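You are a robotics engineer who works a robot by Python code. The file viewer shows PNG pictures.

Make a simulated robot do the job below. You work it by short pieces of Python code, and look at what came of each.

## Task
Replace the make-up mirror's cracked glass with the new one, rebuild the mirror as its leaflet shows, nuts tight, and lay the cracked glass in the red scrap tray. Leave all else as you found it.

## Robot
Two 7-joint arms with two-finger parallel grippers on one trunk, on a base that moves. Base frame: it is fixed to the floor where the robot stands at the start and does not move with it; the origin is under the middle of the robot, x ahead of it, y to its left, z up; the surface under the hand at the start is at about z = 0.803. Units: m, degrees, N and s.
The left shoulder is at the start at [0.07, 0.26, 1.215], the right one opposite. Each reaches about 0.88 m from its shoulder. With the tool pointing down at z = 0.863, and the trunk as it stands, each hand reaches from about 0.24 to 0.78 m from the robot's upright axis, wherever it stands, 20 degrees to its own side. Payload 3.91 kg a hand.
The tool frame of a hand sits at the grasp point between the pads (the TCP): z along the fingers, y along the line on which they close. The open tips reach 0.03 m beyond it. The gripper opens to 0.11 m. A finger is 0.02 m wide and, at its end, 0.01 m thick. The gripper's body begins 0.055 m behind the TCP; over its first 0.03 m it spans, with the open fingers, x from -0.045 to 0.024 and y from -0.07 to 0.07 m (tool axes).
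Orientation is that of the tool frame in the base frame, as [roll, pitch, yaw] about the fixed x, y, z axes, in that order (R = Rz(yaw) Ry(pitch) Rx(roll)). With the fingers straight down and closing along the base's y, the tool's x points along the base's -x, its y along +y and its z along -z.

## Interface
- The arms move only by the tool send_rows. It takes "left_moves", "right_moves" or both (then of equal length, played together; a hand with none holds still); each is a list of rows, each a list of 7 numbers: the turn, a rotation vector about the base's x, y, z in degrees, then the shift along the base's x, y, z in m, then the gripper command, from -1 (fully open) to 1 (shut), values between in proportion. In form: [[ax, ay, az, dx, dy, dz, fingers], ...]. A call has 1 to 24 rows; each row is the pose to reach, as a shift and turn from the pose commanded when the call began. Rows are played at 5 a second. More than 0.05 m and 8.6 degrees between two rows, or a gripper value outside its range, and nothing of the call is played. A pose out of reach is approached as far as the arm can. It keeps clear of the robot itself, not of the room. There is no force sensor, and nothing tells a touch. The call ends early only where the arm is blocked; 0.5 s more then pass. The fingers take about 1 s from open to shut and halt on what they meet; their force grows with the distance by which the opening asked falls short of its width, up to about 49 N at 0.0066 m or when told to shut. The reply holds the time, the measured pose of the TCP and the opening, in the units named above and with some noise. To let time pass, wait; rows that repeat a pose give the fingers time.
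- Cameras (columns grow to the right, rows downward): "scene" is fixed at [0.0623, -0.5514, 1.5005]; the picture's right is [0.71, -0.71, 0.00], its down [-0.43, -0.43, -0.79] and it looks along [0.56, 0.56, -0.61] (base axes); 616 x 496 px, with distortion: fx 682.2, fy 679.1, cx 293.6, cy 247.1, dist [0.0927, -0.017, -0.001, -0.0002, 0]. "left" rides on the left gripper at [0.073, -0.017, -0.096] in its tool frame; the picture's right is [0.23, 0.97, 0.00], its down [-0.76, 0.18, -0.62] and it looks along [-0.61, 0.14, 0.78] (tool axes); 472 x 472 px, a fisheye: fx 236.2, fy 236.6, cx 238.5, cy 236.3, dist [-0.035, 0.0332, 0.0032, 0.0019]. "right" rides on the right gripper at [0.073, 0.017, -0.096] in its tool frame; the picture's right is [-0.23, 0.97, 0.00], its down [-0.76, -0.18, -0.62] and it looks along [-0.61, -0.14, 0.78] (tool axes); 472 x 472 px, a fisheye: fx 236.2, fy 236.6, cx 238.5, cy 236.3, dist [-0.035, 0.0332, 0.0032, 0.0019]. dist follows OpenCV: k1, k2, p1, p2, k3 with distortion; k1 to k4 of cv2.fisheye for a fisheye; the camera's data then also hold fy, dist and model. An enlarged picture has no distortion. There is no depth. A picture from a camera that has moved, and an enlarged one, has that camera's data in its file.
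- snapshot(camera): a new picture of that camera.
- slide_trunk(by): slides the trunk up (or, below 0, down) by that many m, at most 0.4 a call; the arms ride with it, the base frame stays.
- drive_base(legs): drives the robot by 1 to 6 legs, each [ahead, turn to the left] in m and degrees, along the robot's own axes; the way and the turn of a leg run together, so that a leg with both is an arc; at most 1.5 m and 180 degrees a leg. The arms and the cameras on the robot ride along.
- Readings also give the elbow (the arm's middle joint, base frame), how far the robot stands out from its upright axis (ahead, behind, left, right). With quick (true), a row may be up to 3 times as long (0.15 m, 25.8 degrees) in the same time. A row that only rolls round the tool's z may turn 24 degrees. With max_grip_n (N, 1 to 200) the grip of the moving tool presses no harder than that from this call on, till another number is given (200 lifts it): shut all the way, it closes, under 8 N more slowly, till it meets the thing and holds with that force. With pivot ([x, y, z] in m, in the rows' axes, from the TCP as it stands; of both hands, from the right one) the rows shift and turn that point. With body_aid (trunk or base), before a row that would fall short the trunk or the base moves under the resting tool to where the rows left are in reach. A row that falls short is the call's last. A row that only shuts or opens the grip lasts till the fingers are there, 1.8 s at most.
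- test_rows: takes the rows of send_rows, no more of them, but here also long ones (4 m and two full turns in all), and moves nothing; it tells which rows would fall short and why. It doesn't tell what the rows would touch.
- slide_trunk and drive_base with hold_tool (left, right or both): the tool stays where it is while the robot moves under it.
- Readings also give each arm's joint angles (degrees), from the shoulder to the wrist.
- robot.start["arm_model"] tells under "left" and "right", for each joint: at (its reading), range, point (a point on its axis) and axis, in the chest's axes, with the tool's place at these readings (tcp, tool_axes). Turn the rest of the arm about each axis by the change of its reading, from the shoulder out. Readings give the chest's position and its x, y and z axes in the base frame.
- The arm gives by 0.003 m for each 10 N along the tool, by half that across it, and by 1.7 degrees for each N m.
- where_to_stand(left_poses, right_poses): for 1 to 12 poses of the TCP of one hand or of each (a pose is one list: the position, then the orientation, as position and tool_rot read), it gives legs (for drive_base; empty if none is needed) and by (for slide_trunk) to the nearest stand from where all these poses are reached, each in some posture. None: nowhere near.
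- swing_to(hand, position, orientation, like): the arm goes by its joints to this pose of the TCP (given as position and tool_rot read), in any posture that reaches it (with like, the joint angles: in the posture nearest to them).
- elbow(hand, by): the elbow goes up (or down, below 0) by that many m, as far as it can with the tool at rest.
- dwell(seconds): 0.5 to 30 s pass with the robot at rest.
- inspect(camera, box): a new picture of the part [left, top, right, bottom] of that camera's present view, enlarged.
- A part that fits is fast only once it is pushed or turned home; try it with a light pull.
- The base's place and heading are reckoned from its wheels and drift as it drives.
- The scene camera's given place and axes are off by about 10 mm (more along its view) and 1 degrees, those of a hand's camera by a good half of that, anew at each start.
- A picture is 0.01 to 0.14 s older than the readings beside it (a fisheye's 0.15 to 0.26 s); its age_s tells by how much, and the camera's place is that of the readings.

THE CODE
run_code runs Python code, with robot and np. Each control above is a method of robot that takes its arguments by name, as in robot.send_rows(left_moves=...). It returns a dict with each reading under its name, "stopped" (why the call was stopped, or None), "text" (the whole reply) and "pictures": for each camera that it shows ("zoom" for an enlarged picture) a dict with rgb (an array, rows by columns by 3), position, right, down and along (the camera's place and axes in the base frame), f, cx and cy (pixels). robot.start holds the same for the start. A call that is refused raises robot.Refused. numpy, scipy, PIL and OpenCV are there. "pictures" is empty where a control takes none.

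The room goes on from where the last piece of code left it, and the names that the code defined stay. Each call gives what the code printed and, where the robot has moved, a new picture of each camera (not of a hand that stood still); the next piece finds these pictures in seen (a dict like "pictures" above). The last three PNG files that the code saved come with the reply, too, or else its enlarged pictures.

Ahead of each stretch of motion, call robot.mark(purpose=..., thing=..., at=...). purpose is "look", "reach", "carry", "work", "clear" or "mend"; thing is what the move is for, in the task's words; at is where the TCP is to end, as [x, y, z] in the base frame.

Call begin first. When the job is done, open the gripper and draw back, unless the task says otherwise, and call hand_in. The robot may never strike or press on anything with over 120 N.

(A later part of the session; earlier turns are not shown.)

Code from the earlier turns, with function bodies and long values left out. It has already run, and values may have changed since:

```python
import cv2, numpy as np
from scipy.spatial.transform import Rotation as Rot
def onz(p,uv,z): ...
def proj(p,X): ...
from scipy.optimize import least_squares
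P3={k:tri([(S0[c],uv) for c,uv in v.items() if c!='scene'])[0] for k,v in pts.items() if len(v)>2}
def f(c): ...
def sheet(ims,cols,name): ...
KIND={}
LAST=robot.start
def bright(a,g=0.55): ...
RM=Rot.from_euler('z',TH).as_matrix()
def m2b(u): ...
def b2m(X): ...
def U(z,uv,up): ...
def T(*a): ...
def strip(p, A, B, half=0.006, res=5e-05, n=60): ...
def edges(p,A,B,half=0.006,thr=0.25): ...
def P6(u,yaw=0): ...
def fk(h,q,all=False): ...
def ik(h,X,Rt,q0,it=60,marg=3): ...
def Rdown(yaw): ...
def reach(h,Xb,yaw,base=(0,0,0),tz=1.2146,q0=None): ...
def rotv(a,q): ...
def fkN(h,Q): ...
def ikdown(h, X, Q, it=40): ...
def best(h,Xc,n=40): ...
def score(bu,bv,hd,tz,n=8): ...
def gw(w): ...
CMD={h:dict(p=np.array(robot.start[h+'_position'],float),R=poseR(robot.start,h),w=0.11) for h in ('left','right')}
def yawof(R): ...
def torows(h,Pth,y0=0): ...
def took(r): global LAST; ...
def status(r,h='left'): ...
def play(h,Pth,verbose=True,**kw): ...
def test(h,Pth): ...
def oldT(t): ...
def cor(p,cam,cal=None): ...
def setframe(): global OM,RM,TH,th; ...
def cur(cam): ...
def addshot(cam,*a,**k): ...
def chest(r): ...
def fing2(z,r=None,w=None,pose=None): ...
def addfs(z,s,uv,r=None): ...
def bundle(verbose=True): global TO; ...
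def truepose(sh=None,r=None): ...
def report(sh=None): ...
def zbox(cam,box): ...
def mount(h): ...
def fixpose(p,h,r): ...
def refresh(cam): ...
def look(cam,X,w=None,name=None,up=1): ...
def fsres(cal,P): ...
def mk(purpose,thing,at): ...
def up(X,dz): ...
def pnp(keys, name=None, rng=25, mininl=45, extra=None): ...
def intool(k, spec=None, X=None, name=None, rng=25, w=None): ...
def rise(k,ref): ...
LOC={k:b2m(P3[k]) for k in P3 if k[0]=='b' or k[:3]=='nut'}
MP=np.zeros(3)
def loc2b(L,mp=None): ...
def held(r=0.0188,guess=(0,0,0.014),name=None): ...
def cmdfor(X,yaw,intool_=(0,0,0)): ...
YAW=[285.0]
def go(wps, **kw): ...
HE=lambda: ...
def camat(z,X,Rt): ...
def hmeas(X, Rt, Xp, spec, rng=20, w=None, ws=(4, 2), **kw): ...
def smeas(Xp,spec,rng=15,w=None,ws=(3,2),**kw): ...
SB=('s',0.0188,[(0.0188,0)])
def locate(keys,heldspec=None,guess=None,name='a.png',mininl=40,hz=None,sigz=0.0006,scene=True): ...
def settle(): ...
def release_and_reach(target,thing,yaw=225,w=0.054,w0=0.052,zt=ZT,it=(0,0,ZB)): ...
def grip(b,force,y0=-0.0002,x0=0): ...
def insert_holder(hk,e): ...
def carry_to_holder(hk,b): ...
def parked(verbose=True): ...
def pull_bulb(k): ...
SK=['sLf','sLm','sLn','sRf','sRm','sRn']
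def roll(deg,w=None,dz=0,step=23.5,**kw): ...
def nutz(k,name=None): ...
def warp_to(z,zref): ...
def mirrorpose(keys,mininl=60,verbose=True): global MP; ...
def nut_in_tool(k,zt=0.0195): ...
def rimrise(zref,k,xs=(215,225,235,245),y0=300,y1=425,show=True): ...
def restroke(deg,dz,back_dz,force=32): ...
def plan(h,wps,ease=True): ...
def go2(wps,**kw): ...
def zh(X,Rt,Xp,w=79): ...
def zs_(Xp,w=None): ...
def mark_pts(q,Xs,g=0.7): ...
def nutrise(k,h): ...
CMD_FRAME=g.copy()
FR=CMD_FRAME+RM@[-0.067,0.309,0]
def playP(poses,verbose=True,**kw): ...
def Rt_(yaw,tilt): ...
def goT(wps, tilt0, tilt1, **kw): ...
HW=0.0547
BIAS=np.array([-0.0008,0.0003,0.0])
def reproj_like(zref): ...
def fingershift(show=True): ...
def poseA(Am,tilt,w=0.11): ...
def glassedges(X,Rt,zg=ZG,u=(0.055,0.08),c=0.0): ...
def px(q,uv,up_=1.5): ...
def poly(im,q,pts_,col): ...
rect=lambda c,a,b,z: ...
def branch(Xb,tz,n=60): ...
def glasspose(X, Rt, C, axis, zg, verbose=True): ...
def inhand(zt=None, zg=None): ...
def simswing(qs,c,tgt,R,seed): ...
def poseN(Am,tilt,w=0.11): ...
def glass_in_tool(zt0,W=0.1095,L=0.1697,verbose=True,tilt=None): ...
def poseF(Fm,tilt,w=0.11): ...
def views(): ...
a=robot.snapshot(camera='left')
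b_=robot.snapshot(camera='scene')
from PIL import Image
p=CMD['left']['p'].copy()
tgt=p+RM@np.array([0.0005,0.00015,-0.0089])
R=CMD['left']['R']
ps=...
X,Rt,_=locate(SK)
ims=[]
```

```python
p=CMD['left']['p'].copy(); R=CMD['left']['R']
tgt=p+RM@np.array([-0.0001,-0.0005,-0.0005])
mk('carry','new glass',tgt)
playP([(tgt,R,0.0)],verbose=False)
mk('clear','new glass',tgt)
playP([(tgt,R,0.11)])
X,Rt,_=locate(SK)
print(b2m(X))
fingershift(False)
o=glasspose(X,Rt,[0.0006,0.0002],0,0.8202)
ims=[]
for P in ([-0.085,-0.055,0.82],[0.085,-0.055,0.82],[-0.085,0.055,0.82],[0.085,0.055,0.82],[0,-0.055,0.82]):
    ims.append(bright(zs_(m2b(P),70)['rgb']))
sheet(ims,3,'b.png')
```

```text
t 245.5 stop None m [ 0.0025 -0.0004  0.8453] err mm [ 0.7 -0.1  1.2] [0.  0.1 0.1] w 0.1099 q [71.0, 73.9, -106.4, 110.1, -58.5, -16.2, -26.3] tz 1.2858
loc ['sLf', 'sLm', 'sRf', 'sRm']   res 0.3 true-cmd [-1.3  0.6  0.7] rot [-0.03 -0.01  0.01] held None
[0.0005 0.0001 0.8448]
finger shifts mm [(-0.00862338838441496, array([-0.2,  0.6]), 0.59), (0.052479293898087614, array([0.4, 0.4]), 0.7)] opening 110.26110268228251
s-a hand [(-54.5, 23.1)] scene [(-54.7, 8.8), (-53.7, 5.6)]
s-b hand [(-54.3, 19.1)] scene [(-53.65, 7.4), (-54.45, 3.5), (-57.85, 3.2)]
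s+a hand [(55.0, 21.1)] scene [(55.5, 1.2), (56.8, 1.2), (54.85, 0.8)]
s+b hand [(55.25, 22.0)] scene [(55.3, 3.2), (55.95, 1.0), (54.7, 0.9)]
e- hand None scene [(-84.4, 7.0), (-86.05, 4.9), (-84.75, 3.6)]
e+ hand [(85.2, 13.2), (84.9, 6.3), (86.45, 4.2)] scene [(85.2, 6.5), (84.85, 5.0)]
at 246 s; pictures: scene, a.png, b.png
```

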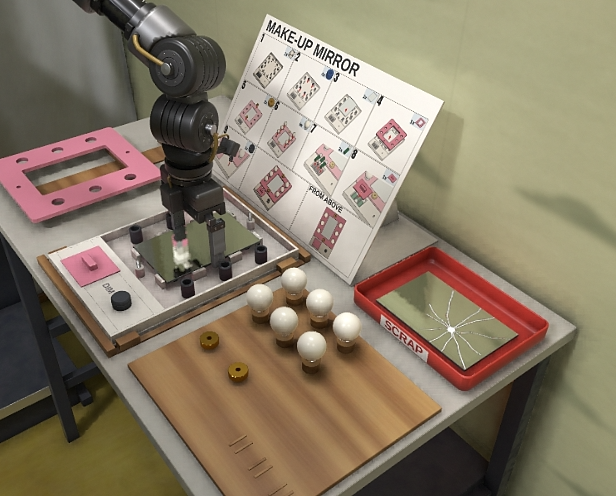

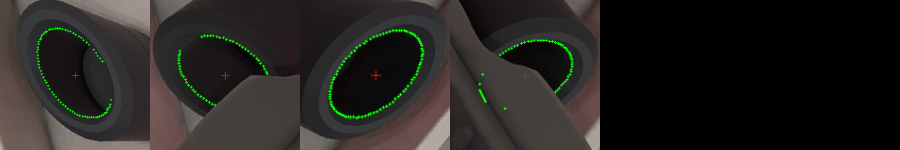

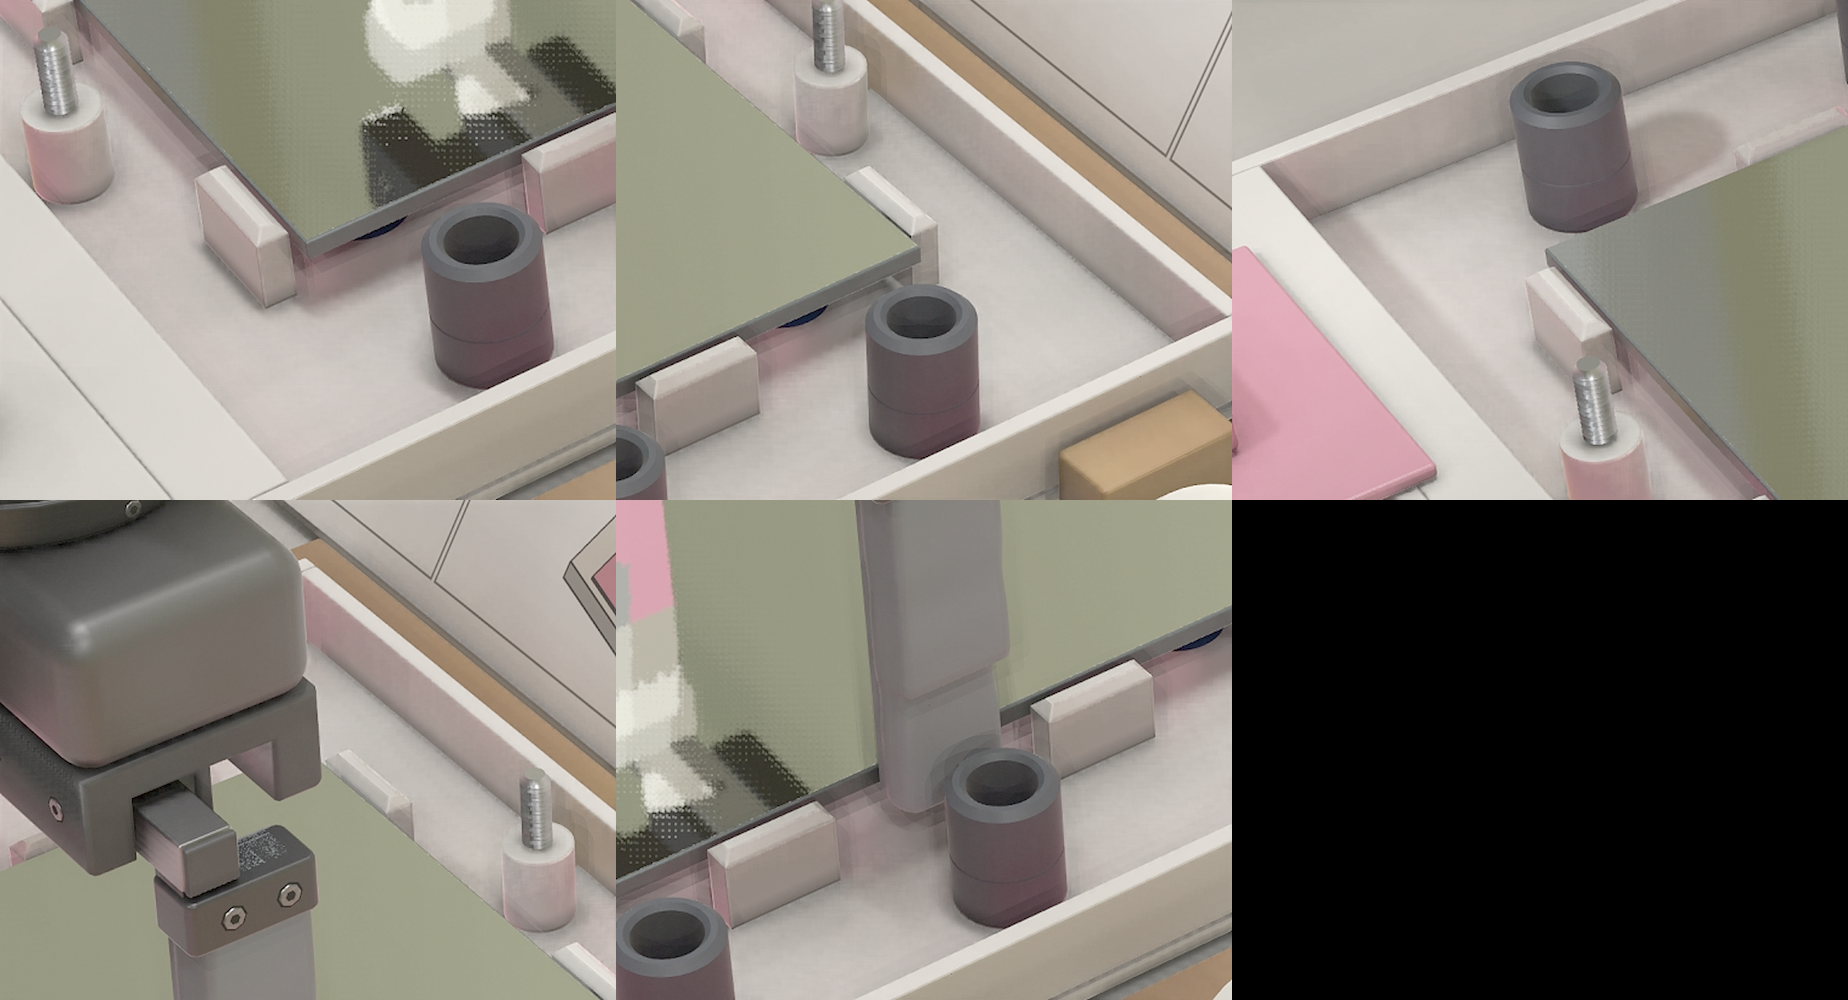

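```python
p=CMD['left']['p'].copy(); R=CMD['left']['R']
mk('clear','new glass',up(p,0.010))
playP([(up(p,d),R,0.11) for d in (0.0015,0.0035,0.006,0.010)])
X,Rt,_=locate(SK)
print(b2m(X))
o=glasspose(X,Rt,[0.0006,0.0002],0,0.8202)
ims=[]
for P in ([-0.085,-0.055,0.82],[0.085,-0.055,0.82],[-0.085,0.055,0.82],[0.085,0.055,0.82],[0,-0.055,0.82]):
    ims.append(bright(zs_(m2b(P),70)['rgb']))
sheet(ims,3,'b.png')
print(b2m(CMD_FRAME),b2m(FR))
```

```text
t 246.7 stop None m [ 0.0014 -0.0002  0.8555] err mm [-0.3  0.3  1.4] [-0.1  0.1  0. ] w 0.1099 q [75.3, 74.5, -109.5, 111.6, -59.3, -15.4, -25.2] tz 1.2846
loc ['sLf', 'sLm', 'sLn', 'sRf', 'sRm', 'sRn']   res 5.9 true-cmd [-1.3  0.8 -1.1] rot [-0.38 -0.05 -0.07] held None
[0.0005 0.0003 0.853 ]
s-a hand [(-54.6, 22.8)] scene [(-55.0, 8.8), (-54.35, 5.7)]
s-b hand [(-54.7, 20.8)] scene [(-54.2, 8.2), (-55.0, 3.7), (-53.7, 2.1)]
s+a hand [(54.85, 24.9)] scene [(54.55, 1.7), (55.6, 1.4), (57.65, 0.6)]
s+b hand [(54.9, 20.7)] scene [(56.55, 7.6), (54.8, 7.2), (55.95, 6.8)]
e- hand [(-83.85, 13.6), (-85.6, 11.1)] scene [(-84.15, 6.9), (-85.85, 4.9), (-84.5, 3.8)]
e+ hand [(85.55, 11.9), (85.3, 6.6), (86.9, 3.7)] scene [(85.5, 6.3), (85.1, 5.0), (84.75, 1.7)]
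[0.0014 0.0799 0.853 ] [-0.0656  0.3889  0.853 ]
at 247 s; pictures: scene, left, a.png, b.png
```

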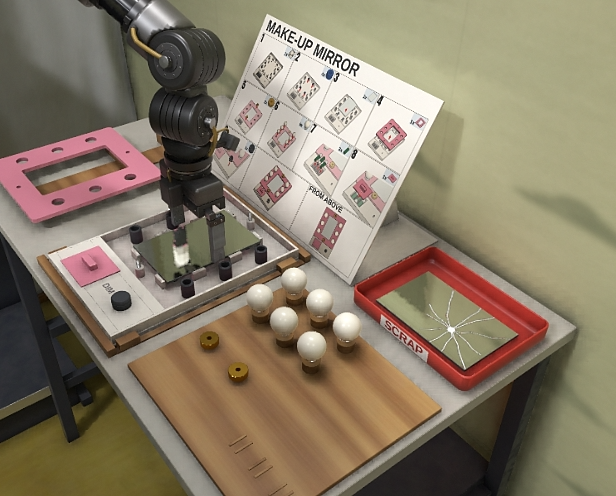

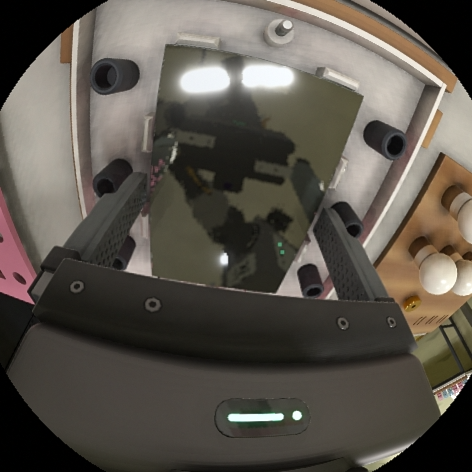

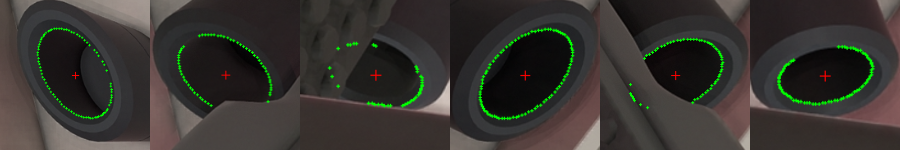

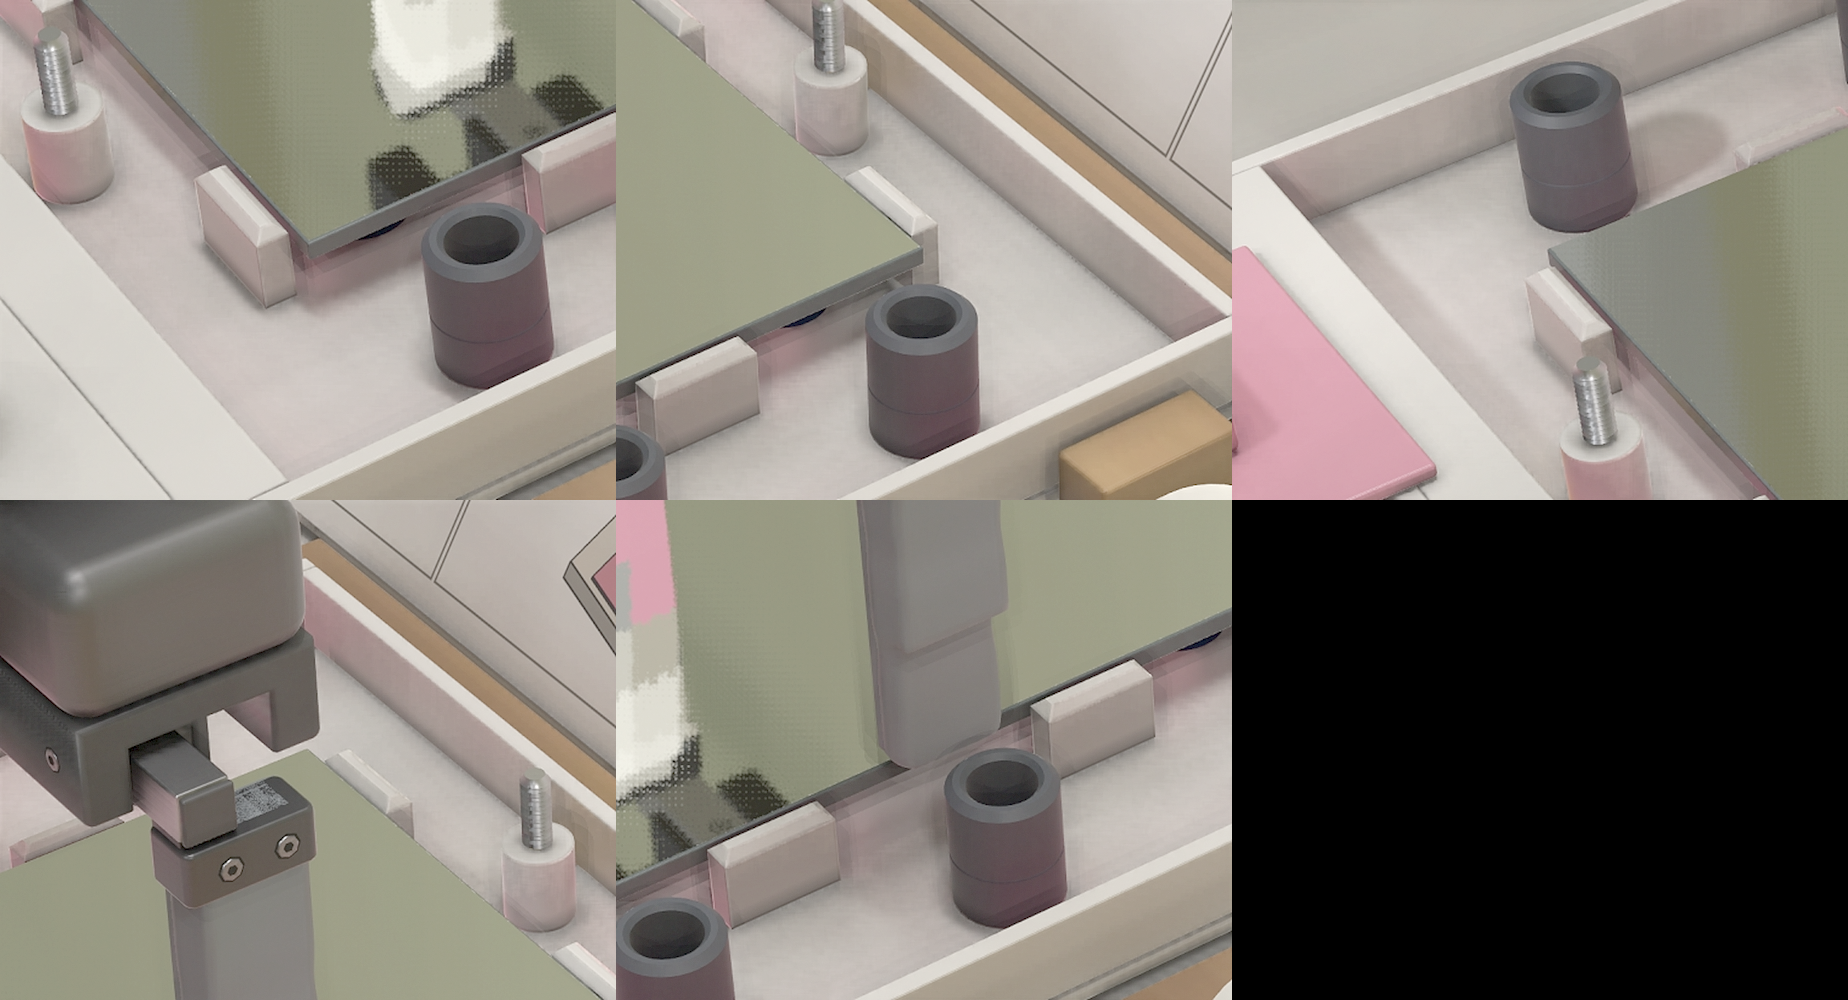

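```python
print(KIND, SB)
print({k:b2m(v).round(4) for k,v in P3.items()})
z=zs_(m2b([-0.067,0.309,0.83]),200); Image.fromarray(z['rgb']).save('a.png')
p=CMD['left']['p']
wps=[dict(p=up(p,0.035),w=0.11,b=0.02),dict(p=up(FR,0.040),w=0.078,b=0.02),dict(p=up(FR,0.012),w=0.078)]
print(go(wps,dry=True))
```

```text
{'nutN': ('c', 0.0033, [(0.0033, 1), (0.0125, 0)]), 'bRn': ('s', 0.0188, [(0.0188, 0)]), 'bRm': ('s', 0.0188, [(0.0188, 0)]), 'bRf': ('s', 0.0188, [(0.0188, 0)]), 'bLn': ('s', 0.0188, [(0.0188, 0)]), 'bLm': ('s', 0.0188, [(0.0188, 0)]), 'h1': ('c', 0.0068, [(0.0068, 1)]), 'h2': ('c', 0.0068, [(0.0068, 1)]), 'h3': ('c', 0.0068, [(0.0068, 1)]), 'h4': ('c', 0.0068, [(0.0068, 1)]), 'h5': ('c', 0.0068, [(0.0068, 1)]), 'h6': ('c', 0.0068, [(0.0068, 1)]), 'bLf': ('s', 0.0188, [(0.0188, 0)]), 'nutF': ('c', 0.0033, [(0.0033, 1), (0.0125, 0)]), 'crack': ('c', 0.004), 'ph2': ('s', 0.0188, [(0.0188, 0)]), 'ph3': ('s', 0.0188, [(0.0188, 0)]), 'ph5': ('s', 0.0188, [(0.0188, 0)]), 'ph6': ('s', 0.0188, [(0.0188, 0)]), 'ph4': ('s', 0.0188, [(0.0188, 0)]), 'sLf': ('c', 0.0062, [(0.0062, 1)]), 'sLm': ('c', 0.0062, [(0.0062, 1)]), 'sLn': ('c', 0.0062, [(0.0062, 1)]), 'sRf': ('c', 0.0062, [(0.0062, 1)]), 'sRm': ('c', 0.0062, [(0.0062, 1)]), 'sRn': ('c', 0.0062, [(0.0062, 1)]), 'ph1': ('s', 0.0188, [(0.0188, 0)])} ('s', 0.0188, [(0.0188, 0)])
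{'nutN': array([-0.1013,  0.0003,  0.841 ]), 'knob': array([-0.1539, -0.0684,  0.8399]), 'bRn': array([-0.0654, -0.0816,  0.8567]), 'bRm': array([ 0.0006, -0.0816,  0.8567]), 'bRf': array([ 0.0665, -0.0816,  0.8567]), 'bLn': array([-0.0653,  0.082 ,  0.8567]), 'bLm': array([0.0006, 0.0821, 0.8567]), 'crack': array([ 0.0271, -0.0215,  0.8286]), 'h1': array([-0.0101, -0.1897,  0.8215]), 'h2': array([-0.0101, -0.2476,  0.8215]), 'h3': array([-0.0101, -0.3055,  0.8215]), 'h4': array([ 0.0499, -0.1897,  0.8215]), 'h5': array([ 0.0499, -0.2476,  0.8214]), 'h6': array([ 0.0498, -0.3055,  0.8215]), 'bLf': array([0.0665, 0.082 , 0.8567]), 'nutF': array([0.1024, 0.0002, 0.841 ]), 'fing': array([-0.5473, -0.1799,  0.03  ]), 'ph2': array([-0.0106, -0.2468,  0.8478]), 'ph3': array([-0.0093, -0.3048,  0.8478]), 'ph5': array([ 0.0504, -0.2473,  0.8477]), 'ph6': array([ 0.05  , -0.3055,  0.8478]), 'ph4': array([ 0.0496, -0.1894,  0.8478]), 'sLf': array([0.0665, 0.082 , 0.83  ]), 'sLm': array([0.0006, 0.0821, 0.83  ]), 'sLn': array([-0.0653,  0.082 ,  0.83  ]), 'sRf': array([ 0.0665, -0.0816,  0.83  ]), 'sRm': array([ 0.0006, -0.0816,  0.83  ]), 'sRn': array([-0.0654, -0.0816,  0.83  ]), 'ph1': array([-0.0103, -0.1893,  0.8478])}
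12 rows
every row is in reach
None
at 247 s; pictures: scene, a.png
```

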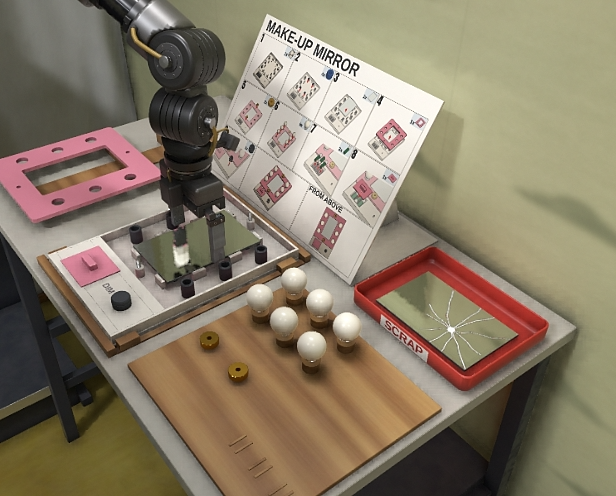

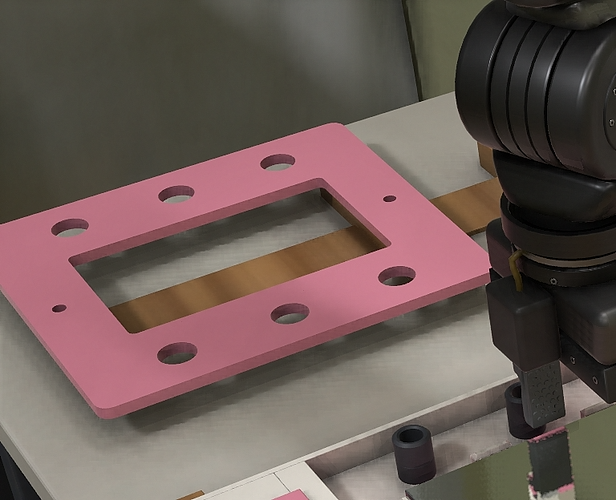

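```python
FH={'fLf':(0.066,0.0818),'fLm':(0,0.0818),'fLn':(-0.066,0.0818),'fRf':(0.066,-0.0818),'fRm':(0,-0.0818),'fRn':(-0.066,-0.0818)}
HS=('c',0.0106,[(0.0106,1)])
for k,(a,b) in FH.items():
    Xp=m2b([a-0.0664,b+0.3092,0.830]); ft=smeas(Xp,HS,rng=14)
    if ft: print(k,((onz(ft['q'],ft['uv'],0.830)-Xp)@RM*1e3).round(1),ft['inl'],round(ft['r'],5))
p=CMD['left']['p'].copy()
mk('reach','frame',FR)
go([dict(p=up(p,0.035),w=0.11,v=0.03,b=0.015),dict(p=up(FR,0.040),w=0.078,b=0.02),dict(p=up(FR,0.0005),w=0.078,v=0.018)]); settle()
X0=CMD['left']['p']+RM@BIAS; R0=CMD['left']['R']; ims=[]
for k,(a,b) in FH.items():
    Xp=m2b([a-0.0664,b+0.3092,0.830]); ft=hmeas(X0,R0,Xp,HS)
    if ft: print(k,((ft['X']-Xp)@RM*1e3).round(1),ft['inl'],round(ft['r'],5)); ims.append(ft['im'])
sheet(ims,6,'a.png')
```

```text
fLf [-0.6 -1.   0. ] 88 0.01067
fLm [-0.4 -0.9  0. ] 89 0.01068
fLn [-0.3 -0.8  0. ] 90 0.01067
fRf [-0.9 -1.2  0. ] 90 0.01068
fRm [-0.7 -1.   0. ] 90 0.01066
fRn [-0.6 -0.8  0. ] 90 0.01067
t 250.2 stop None m [-0.0661  0.39    0.8543] err mm [-0.4  1.1  0.8] [-0.  -0.2 -0.2] w 0.0778 q [76.3, 105.0, -128.7, 74.1, -39.6, 16.1, -83.5] tz 1.2828
fLf [ 0.4  1.  -0. ] 88 0.01056
fLm [ 1.3  0.8 -0. ] 89 0.01059
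fLn [2.1 0.6 0. ] 82 0.01058
fRm [ 2.1  3.4 -0. ] 90 0.0105
fRn [ 3.   2.9 -0. ] 82 0.0105
at 250 s; pictures: scene, left, a.png
```

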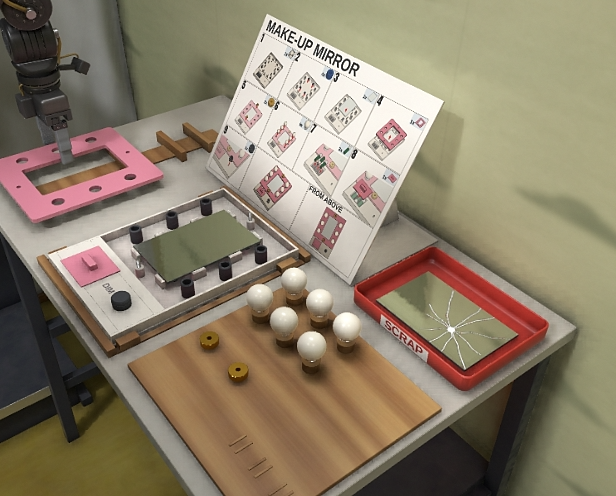

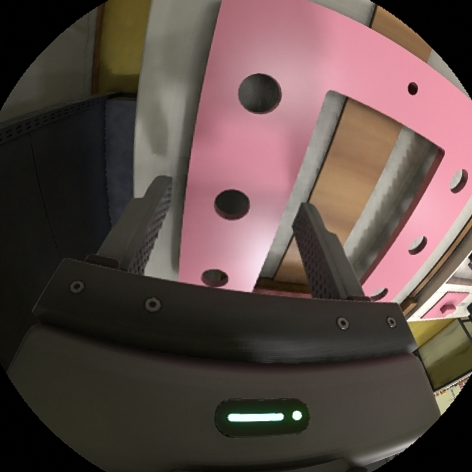

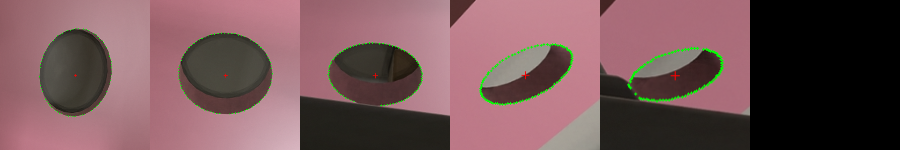

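```python
FL={k:np.array([a,b,0.0]) for k,(a,b) in FH.items()}; FL['fF']=np.array([0.1019,0,0]); 
FSP={k:HS for k in FH}; FSP['fF']=('c',0.004,[(0.004,1)])
# frame axes in the tool at yaw 180: u -> +x, v -> -y, z -> -z
RF0=np.diag([1.,-1,-1])
def framepose(x0,name='a.png'):
    X0=CMD['left']['p']+RM@BIAS; R0=CMD['left']['R']; t,M=HE(); L=[];ims=[]
    def T(x,l): return x[:3]+Rot.from_rotvec(x[3:]).as_matrix()@RF0@l
    for k in FL:
        ft=hmeas(X0,R0,X0+R0@T(x0,FL[k]),FSP[k])
        if ft and ft['inl']>55 and abs(ft['r']/FSP[k][1]-1)<0.06: L.append((k,ft)); ims.append(ft['im'])
    def res(x):
        r=[]
        for k,ft in L:
            v=M.T@(T(x,FL[k])-t); r.append((v-ft['n']*(v@ft['n']))/1e-4)
        return np.concatenate(r)
    o=least_squares(res,x0,x_scale=1e-3,loss='soft_l1'); x=o.x
    print('frame in tool',[k for k,_ in L],(x[:3]*1e3).round(2),np.degrees(x[3:]).round(2),'res',np.abs(o.fun).max().round(1)/10,'bar pt',(T(x,np.array([0,0.08,0]))*1e3).round(2))
    if name: sheet(ims,7,name)
    return x
xf=framepose(np.array([0,0.08,0.025,0,0,0.]))
print(CMD['left']['R'].T@RM)
```

```text
frame in tool ['fLf', 'fLm', 'fLn', 'fRf', 'fRm', 'fRn', 'fF'] [ 0.61 79.4  25.24] [ 0.14 -0.09 -0.2 ] res 0.08 bar pt [ 0.33 -0.59 25.04]
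[[ 1. -0.  0.]
 [-0. -1.  0.]
 [-0. -0. -1.]]
at 250 s; pictures: a.png
```

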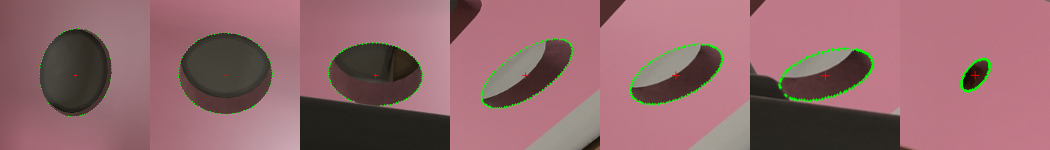

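```python
p=CMD['left']['p'].copy(); R=CMD['left']['R']
g=p+R@np.array([0.0002,-0.0003,0.0008])
mk('reach','frame',g)
playP([(g,R,0.068),(g,R,0.0)],max_grip_n=50); settle()
xf=framepose(xf)
print(LAST['left_gripper_width'])
```

```text
t 251.7 stop None m [-0.0655  0.3895  0.8526] err mm [-0.1  0.4 -0.1] [-0.  -0.2 -0.2] w 0.0592 q [76.4, 104.7, -129.2, 73.7, -39.2, 16.3, -83.4] tz 1.2828
frame in tool ['fLf', 'fLm', 'fLn', 'fRf', 'fRm', 'fRn', 'fF'] [ 0.35 79.69 23.8 ] [ 0.11 -0.06 -0.19] res 0.11000000000000001 bar pt [ 0.09 -0.31 23.65]
0.0592
at 252 s; pictures: scene, left, a.png
```

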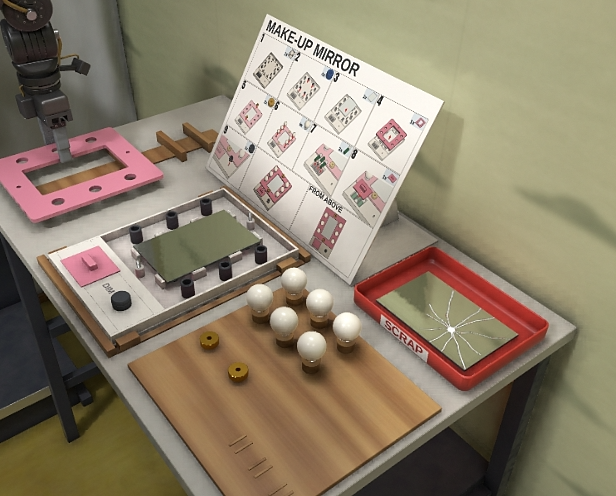

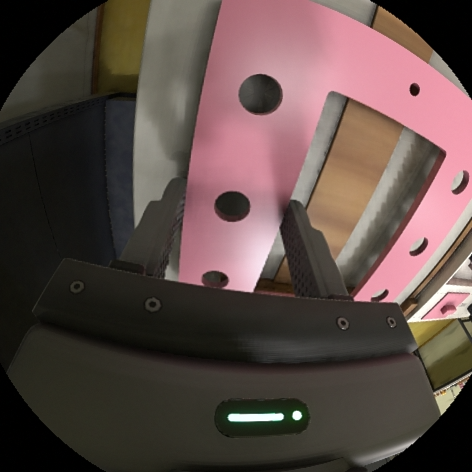

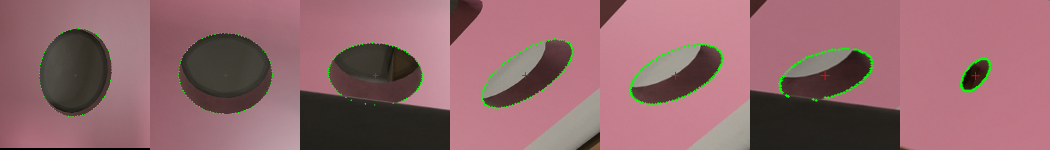

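```python
p=CMD['left']['p'].copy()
hov=up(CMD_FRAME,0.0215)
mk('carry','frame',CMD_FRAME)
go([dict(p=up(p,0.008),v=0.006),dict(p=up(p,0.034),v=0.015,b=0.012),dict(p=up(CMD_FRAME,0.034),v=0.03,b=0.01),dict(p=hov,v=0.012)]); settle()
xf=framepose(xf)
Image.fromarray(bright(zs_(m2b([0,0,0.84]),260)['rgb'])).resize((1232,1000)).save('b.png')
```

```text
t 255.3 stop None m [0.0009 0.081  0.8753] err mm [-0.3  1.2  0.8] [-0.1  0.2 -0.1] w 0.0592 q [76.5, 86.0, -109.3, 109.9, -59.3, -11.4, -37.8] tz 1.2858
frame in tool ['fLf', 'fLm', 'fLn', 'fRm', 'fRn', 'fF'] [ 0.39 79.64 23.77] [ 0.08 -0.07 -0.2 ] res 0.1 bar pt [ 0.12 -0.35 23.66]
at 255 s; pictures: scene, left, a.png, b.png
```

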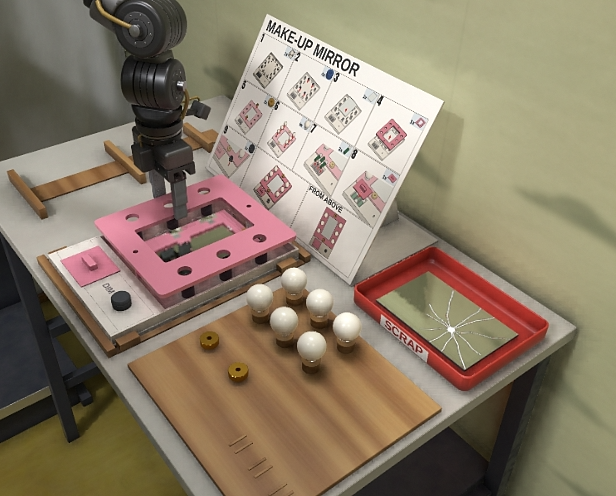

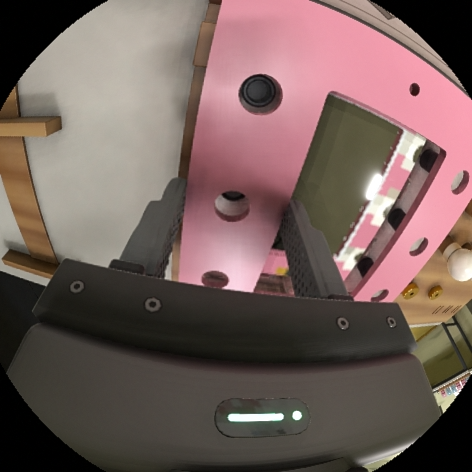

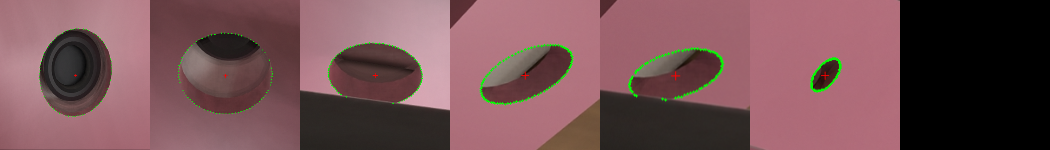

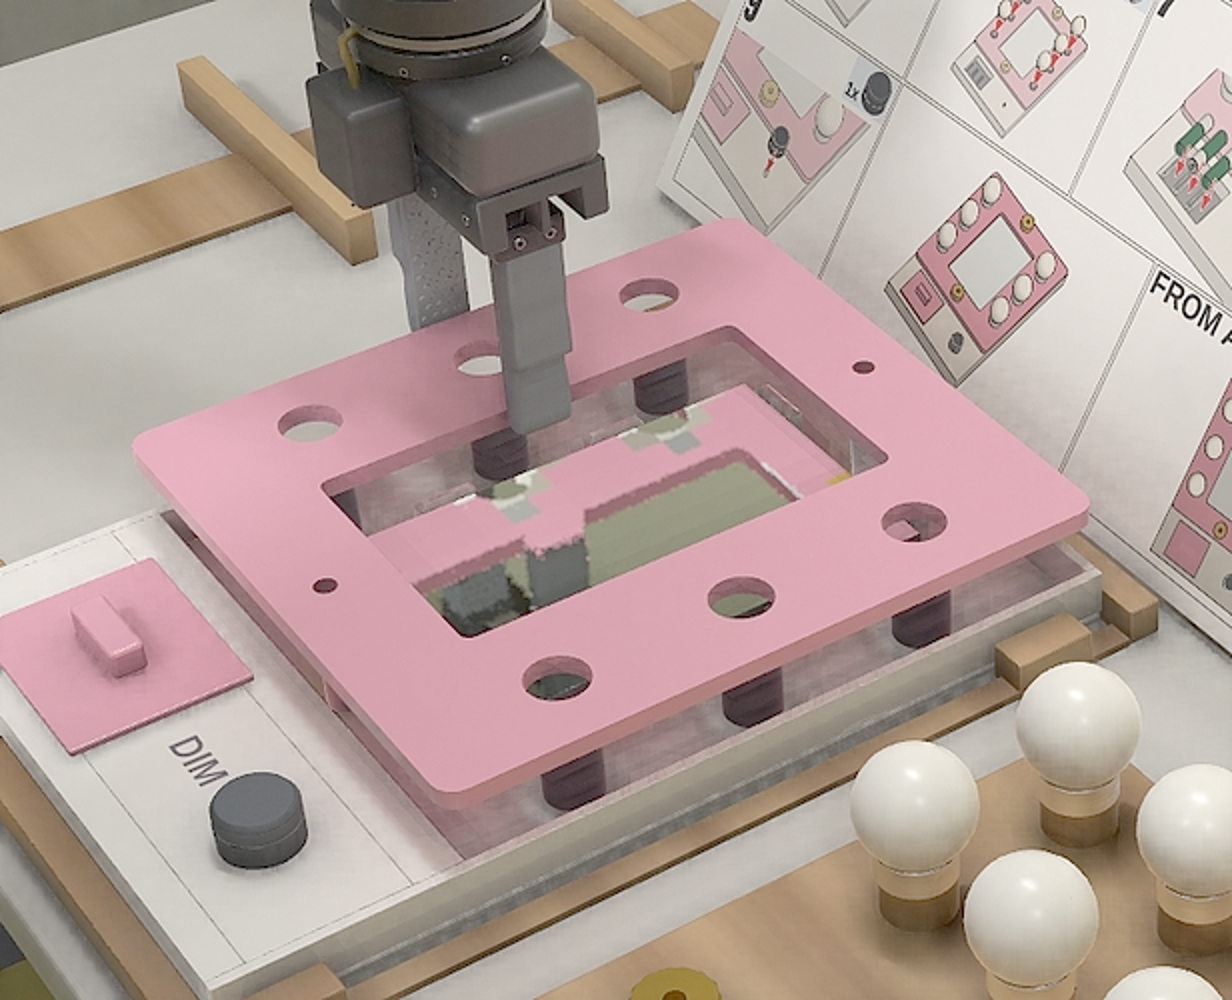

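```python
FL['fN']=np.array([-0.1019,0,0]); FSP['fN']=FSP['fF']
def frameworld(zg,keys=('sLf',),name='a.png'):
    X0=CMD['left']['p']+RM@BIAS; R0=CMD['left']['R']; t,M=HE()
    def T(l): return xf[:3]+Rot.from_rotvec(xf[3:]).as_matrix()@RF0@l
    S=[];H=[];ims=[]
    for k in FL:
        ft=smeas(X0+R0@T(FL[k]),FSP[k],rng=14)
        if ft and ft['inl']>65 and abs(ft['r']/FSP[k][1]-1)<0.06: S.append((k,ft)); ims.append(ft['im'])
    for k in keys:
        ft=hmeas(X0,R0,P3[k],KIND[k])
        if ft and ft['inl']>45 and abs(ft['r']/KIND[k][1]-1)<0.05: H.append((k,ft)); ims.append(ft['im'])
    def un(x): return X0+x[:3],Rot.from_rotvec(x[3:]).as_matrix()@R0
    def res(x):
        X,Rt=un(x); r=[x[:3]/0.001,x[3:]/0.004]
        for k,ft in S: v=X+Rt@T(FL[k])-ft['o']; r.append((v-ft['d']*(v@ft['d']))/0.00015)
        for k,ft in H: v=(Rt@M).T@(P3[k]-X-Rt@t); r.append((v-ft['n']*(v@ft['n']))/0.00012)
        return np.concatenate(r)
    o=least_squares(res,np.zeros(6),x_scale=1e-3,loss='soft_l1',f_scale=3); X,Rt=un(o.x)
    print([k for k,_ in S+H],'res',np.abs(o.fun[6:]).max().round(1),'true-cmd',((X-CMD['left']['p'])@RM*1e3).round(2),np.degrees(o.x[3:]@RM).round(2))
    E={}
    for k in FL:
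        E[k]=(X+Rt@T(FL[k])-loc2b(np.array([FL[k][0],FL[k][1],0.829])))@RM; print(k,(E[k]*1e3).round(2),end=' | ')
    print(); sheet(ims,6,name); return E
E=frameworld(0.85,('sLf','nutN')[:1]+('ph3','ph6','ph2'))
print({k:(LOC[k]*1e3).round(1) for k in LOC})
```

```text
['fLf', 'fLn', 'fRf', 'fRm', 'fRn', 'fF', 'fN', 'sLf'] res 2.7 true-cmd [-2.25 -0.17  1.2 ] [ 0.04  0.24 -0.26]
fLf [-1.39 -0.21 22.69] | fLm [-1.39 -0.15 23.05] | fLn [-1.39 -0.1  23.4 ] | fRf [-1.54 -0.21 22.35] | fRm [-1.54 -0.15 22.7 ] | fRn [-1.53 -0.1  23.06] | fF [-1.47 -0.24 22.33] | fN [-1.46 -0.06 23.42] | 
{'nutN': array([-101.9,    0.1,  841. ]), 'bRn': array([-66. , -81.8, 856.7]), 'bRm': array([  0. , -81.8, 856.7]), 'bRf': array([ 65.9, -81.8, 856.7]), 'bLn': array([-65.9,  81.8, 856.7]), 'bLm': array([  0. ,  81.9, 856.7]), 'bLf': array([ 65.9,  81.8, 856.7]), 'nutF': array([101.8,  -0. , 841. ]), 'sLf': array([ 65.9,  81.8, 830. ]), 'sLm': array([  0. ,  81.9, 830. ]), 'sLn': array([-65.9,  81.8, 830. ]), 'sRf': array([ 65.9, -81.8, 830. ]), 'sRm': array([  0. , -81.8, 830. ]), 'sRn': array([-66. , -81.8, 830. ])}
at 255 s; pictures: a.png
```

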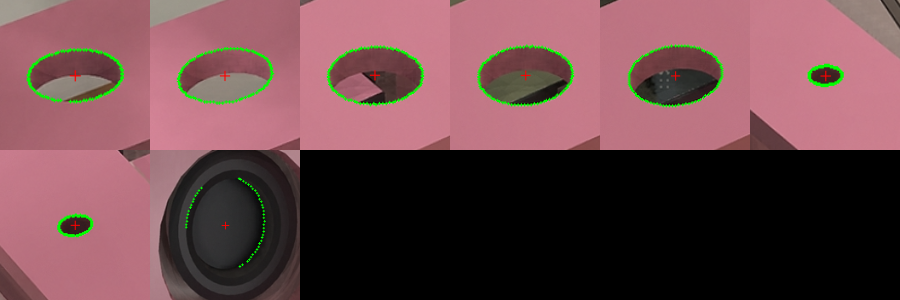

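```python
X0=CMD['left']['p']+RM@BIAS; R0=CMD['left']['R']
q=zh(X0,R0,P3['sLf'],79)
im=bright(q['rgb'],0.5).copy(); S=3
im=cv2.resize(im,None,fx=S,fy=S,interpolation=cv2.INTER_CUBIC)
a=np.linspace(0,2*np.pi,48)
for r,c in ((0.0062,(0,255,0)),):
    for t_ in a:
        uv=proj(q,P3['sLf']+[r*np.cos(t_),r*np.sin(t_),0]); cv2.circle(im,tuple(((uv+.5)*S).astype(int).tolist()),1,c,-1)
Image.fromarray(im[300:-300,300:-300]).save('a.png')
```

```text
at 255 s; pictures: a.png
```

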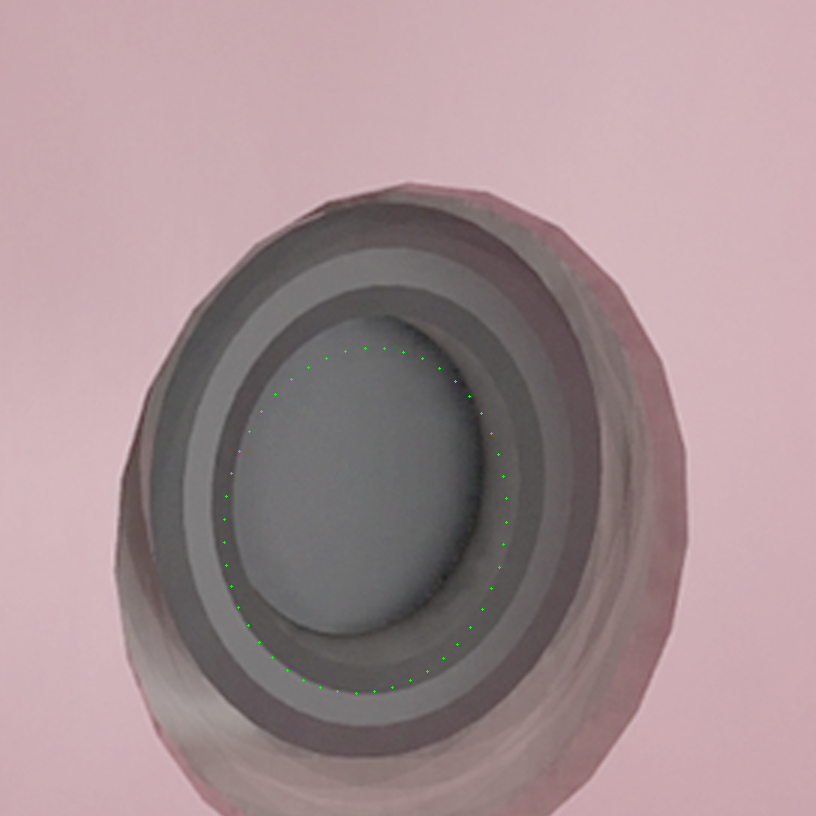

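```python
def framemove(E,dz,fr=(0.15,0.4,0.75,0.97,1.0),rot=True):
    p=CMD['left']['p'].copy(); R=CMD['left']['R']
    A=np.array([FL[k] for k in E]); e=np.array([E[k] for k in E])
    # small rigid motion about the TCP that takes out the errors
    c=np.array([0,0.08,0.024]); J=np.vstack([np.c_[np.eye(3),-np.array([[0,-d[2],d[1]],[d[2],0,-d[0]],[-d[1],d[0],0]])] for d in A-c])
    x=np.linalg.lstsq(J,(-e+[0,0,dz]).ravel(),rcond=None)[0]
    print('move',(x[:3]*1e3).round(2),np.degrees(x[3:]).round(2))
    ps=[]
    for i,f in enumerate(fr):
        a=min(1,(i+1)/2)
        ps.append((p+RM@np.array([x[0]*a,x[1]*a,x[2]*f]),Rot.from_rotvec(RM@x[3:]*a*rot).as_matrix()@R,0.0))
    playP(ps); settle()
framemove(E,0.0105)
xf=framepose(xf,None)
KIND_s=dict(KIND)
for k in SK: KIND[k]=('c',0.0073,[(0.0073,1),(0.0085,0)])
E=frameworld(0.84,('sLf',))
for k in SK: KIND[k]=KIND_s[k]
Image.fromarray(bright(zs_(m2b([0,0,0.84]),260)['rgb'])).resize((1232,1000)).save('b.png')
```

```text
move [  1.27   0.2  -12.54] [-0.12 -0.31  0.05]
t 256.5 stop None m [0.0033 0.0812 0.8628] err mm [0.8 1.  0.8] [ 0.   0.1 -0. ] w 0.0592 q [74.8, 85.0, -110.1, 108.4, -56.4, -11.8, -38.8] tz 1.2858
frame in tool ['fLf', 'fLm', 'fLn', 'fRm', 'fRn', 'fF'] [ 0.39 79.64 23.75] [ 0.08 -0.08 -0.19] res 0.1 bar pt [ 0.13 -0.36 23.63]
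['fLf', 'fLm', 'fLn', 'fRf', 'fRm', 'fRn', 'fF', 'fN', 'sLf'] res 0.4 true-cmd [-1.08  0.99  0.8 ] [ 0.13  0.2  -0.25]
fLf [ 1.19  1.21 10.15] | fLm [ 1.19  1.2  10.12] | fLn [ 1.19  1.19 10.09] | fRf [1.23 1.21 9.89] | fRm [1.23 1.2  9.87] | fRn [1.23 1.19 9.84] | fF [ 1.21  1.22 10.04] | fN [1.21 1.18 9.95] |
at 257 s; pictures: scene, left, a.png, b.png
```

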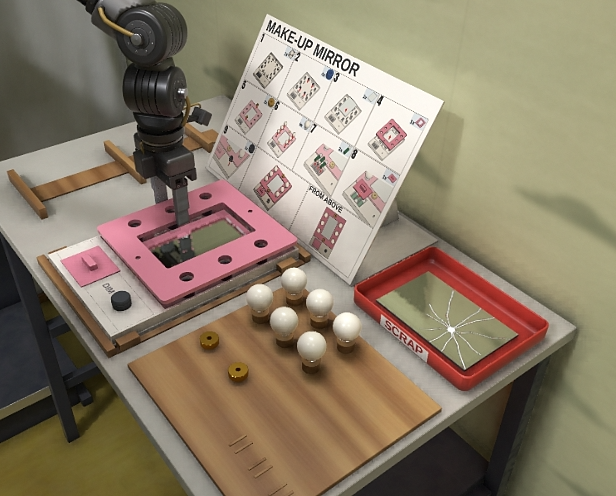

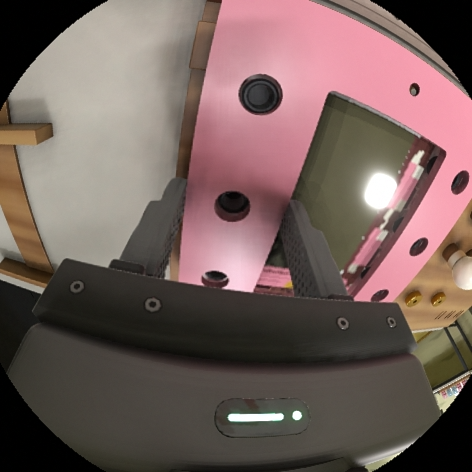

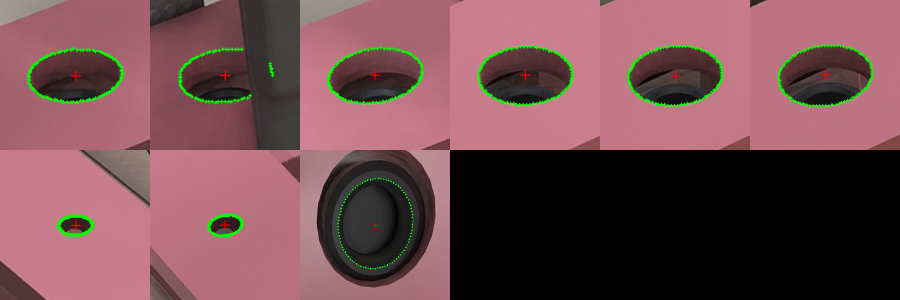

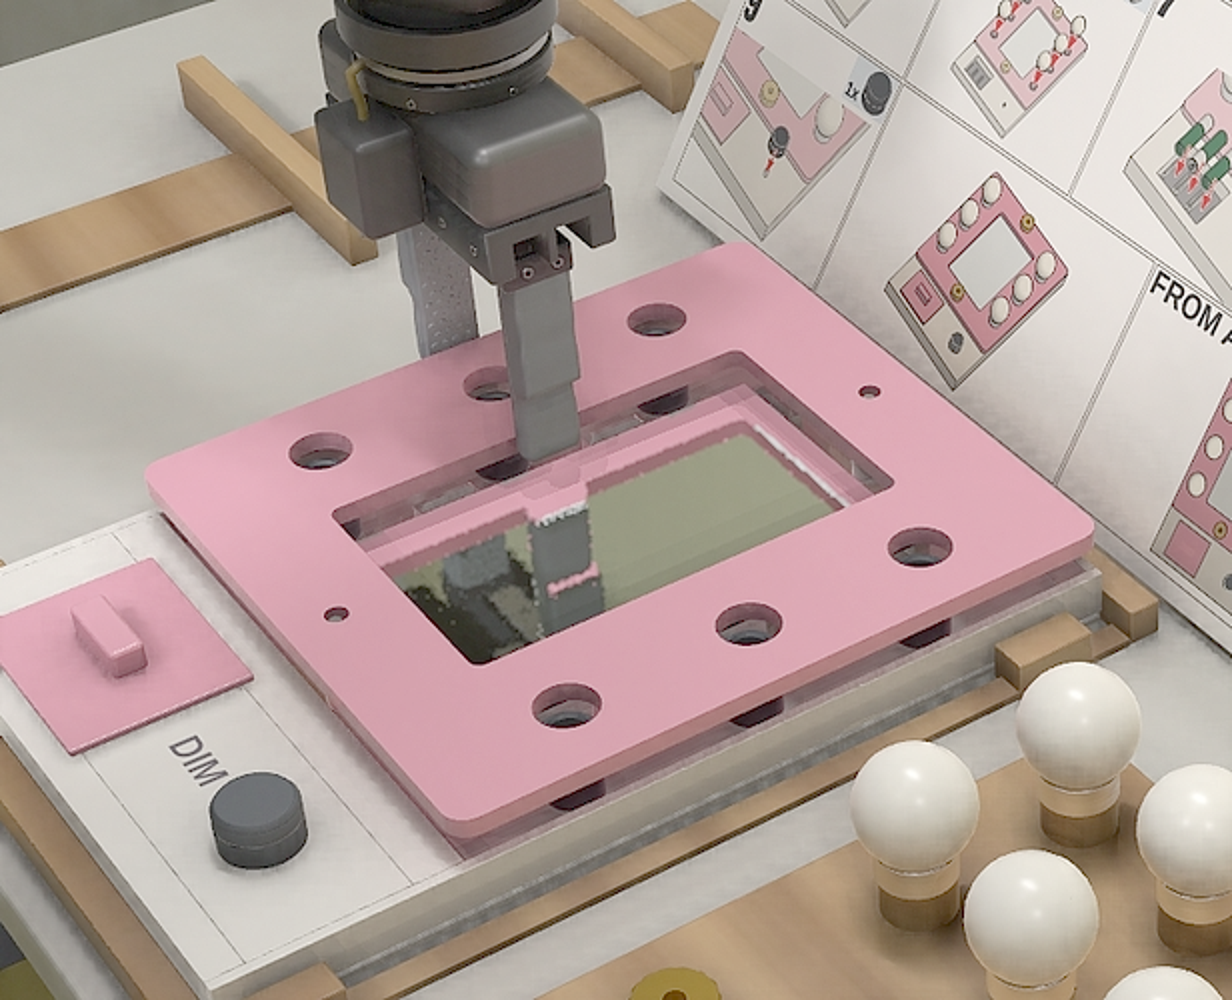

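```python
X0=CMD['left']['p']+RM@BIAS; R0=CMD['left']['R']
ims=[]
for P_ in (up(P3['sLf'],0.004),up(P3['nutF'],-0.003)):
    q=zh(X0,R0,P_,79); ims.append(cv2.resize(bright(q['rgb'],0.6),(700,700),interpolation=cv2.INTER_CUBIC))
sheet(ims,2,'a.png')
ims=[]
for P_ in (up(P3['nutN'],-0.003),up(P3['nutF'],-0.003)):
    q=zs_(P_,20); ims.append(bright(q['rgb'],0.6))
sheet(ims,2,'b.png')
ft=hmeas(X0,R0,P3['sLf'],('c',0.0073,[(0.0073,1),(0.0085,0)])); print((ft['X']-P3['sLf'])@RM*1e3,ft['r'],ft['inl'])
Xh=X0+R0@(xf[:3]+Rot.from_rotvec(xf[3:]).as_matrix()@RF0@FL['fLf']); print(b2m(Xh)*1e3,b2m(P3['sLf'])*1e3)
```

```text
[ 0.419  -0.4062  0.0016] 0.007260000865028362 90
[ 68.1511  82.7507 838.5772] [ 66.5261  81.9754 830.    ]
at 257 s; pictures: a.png, b.png
```

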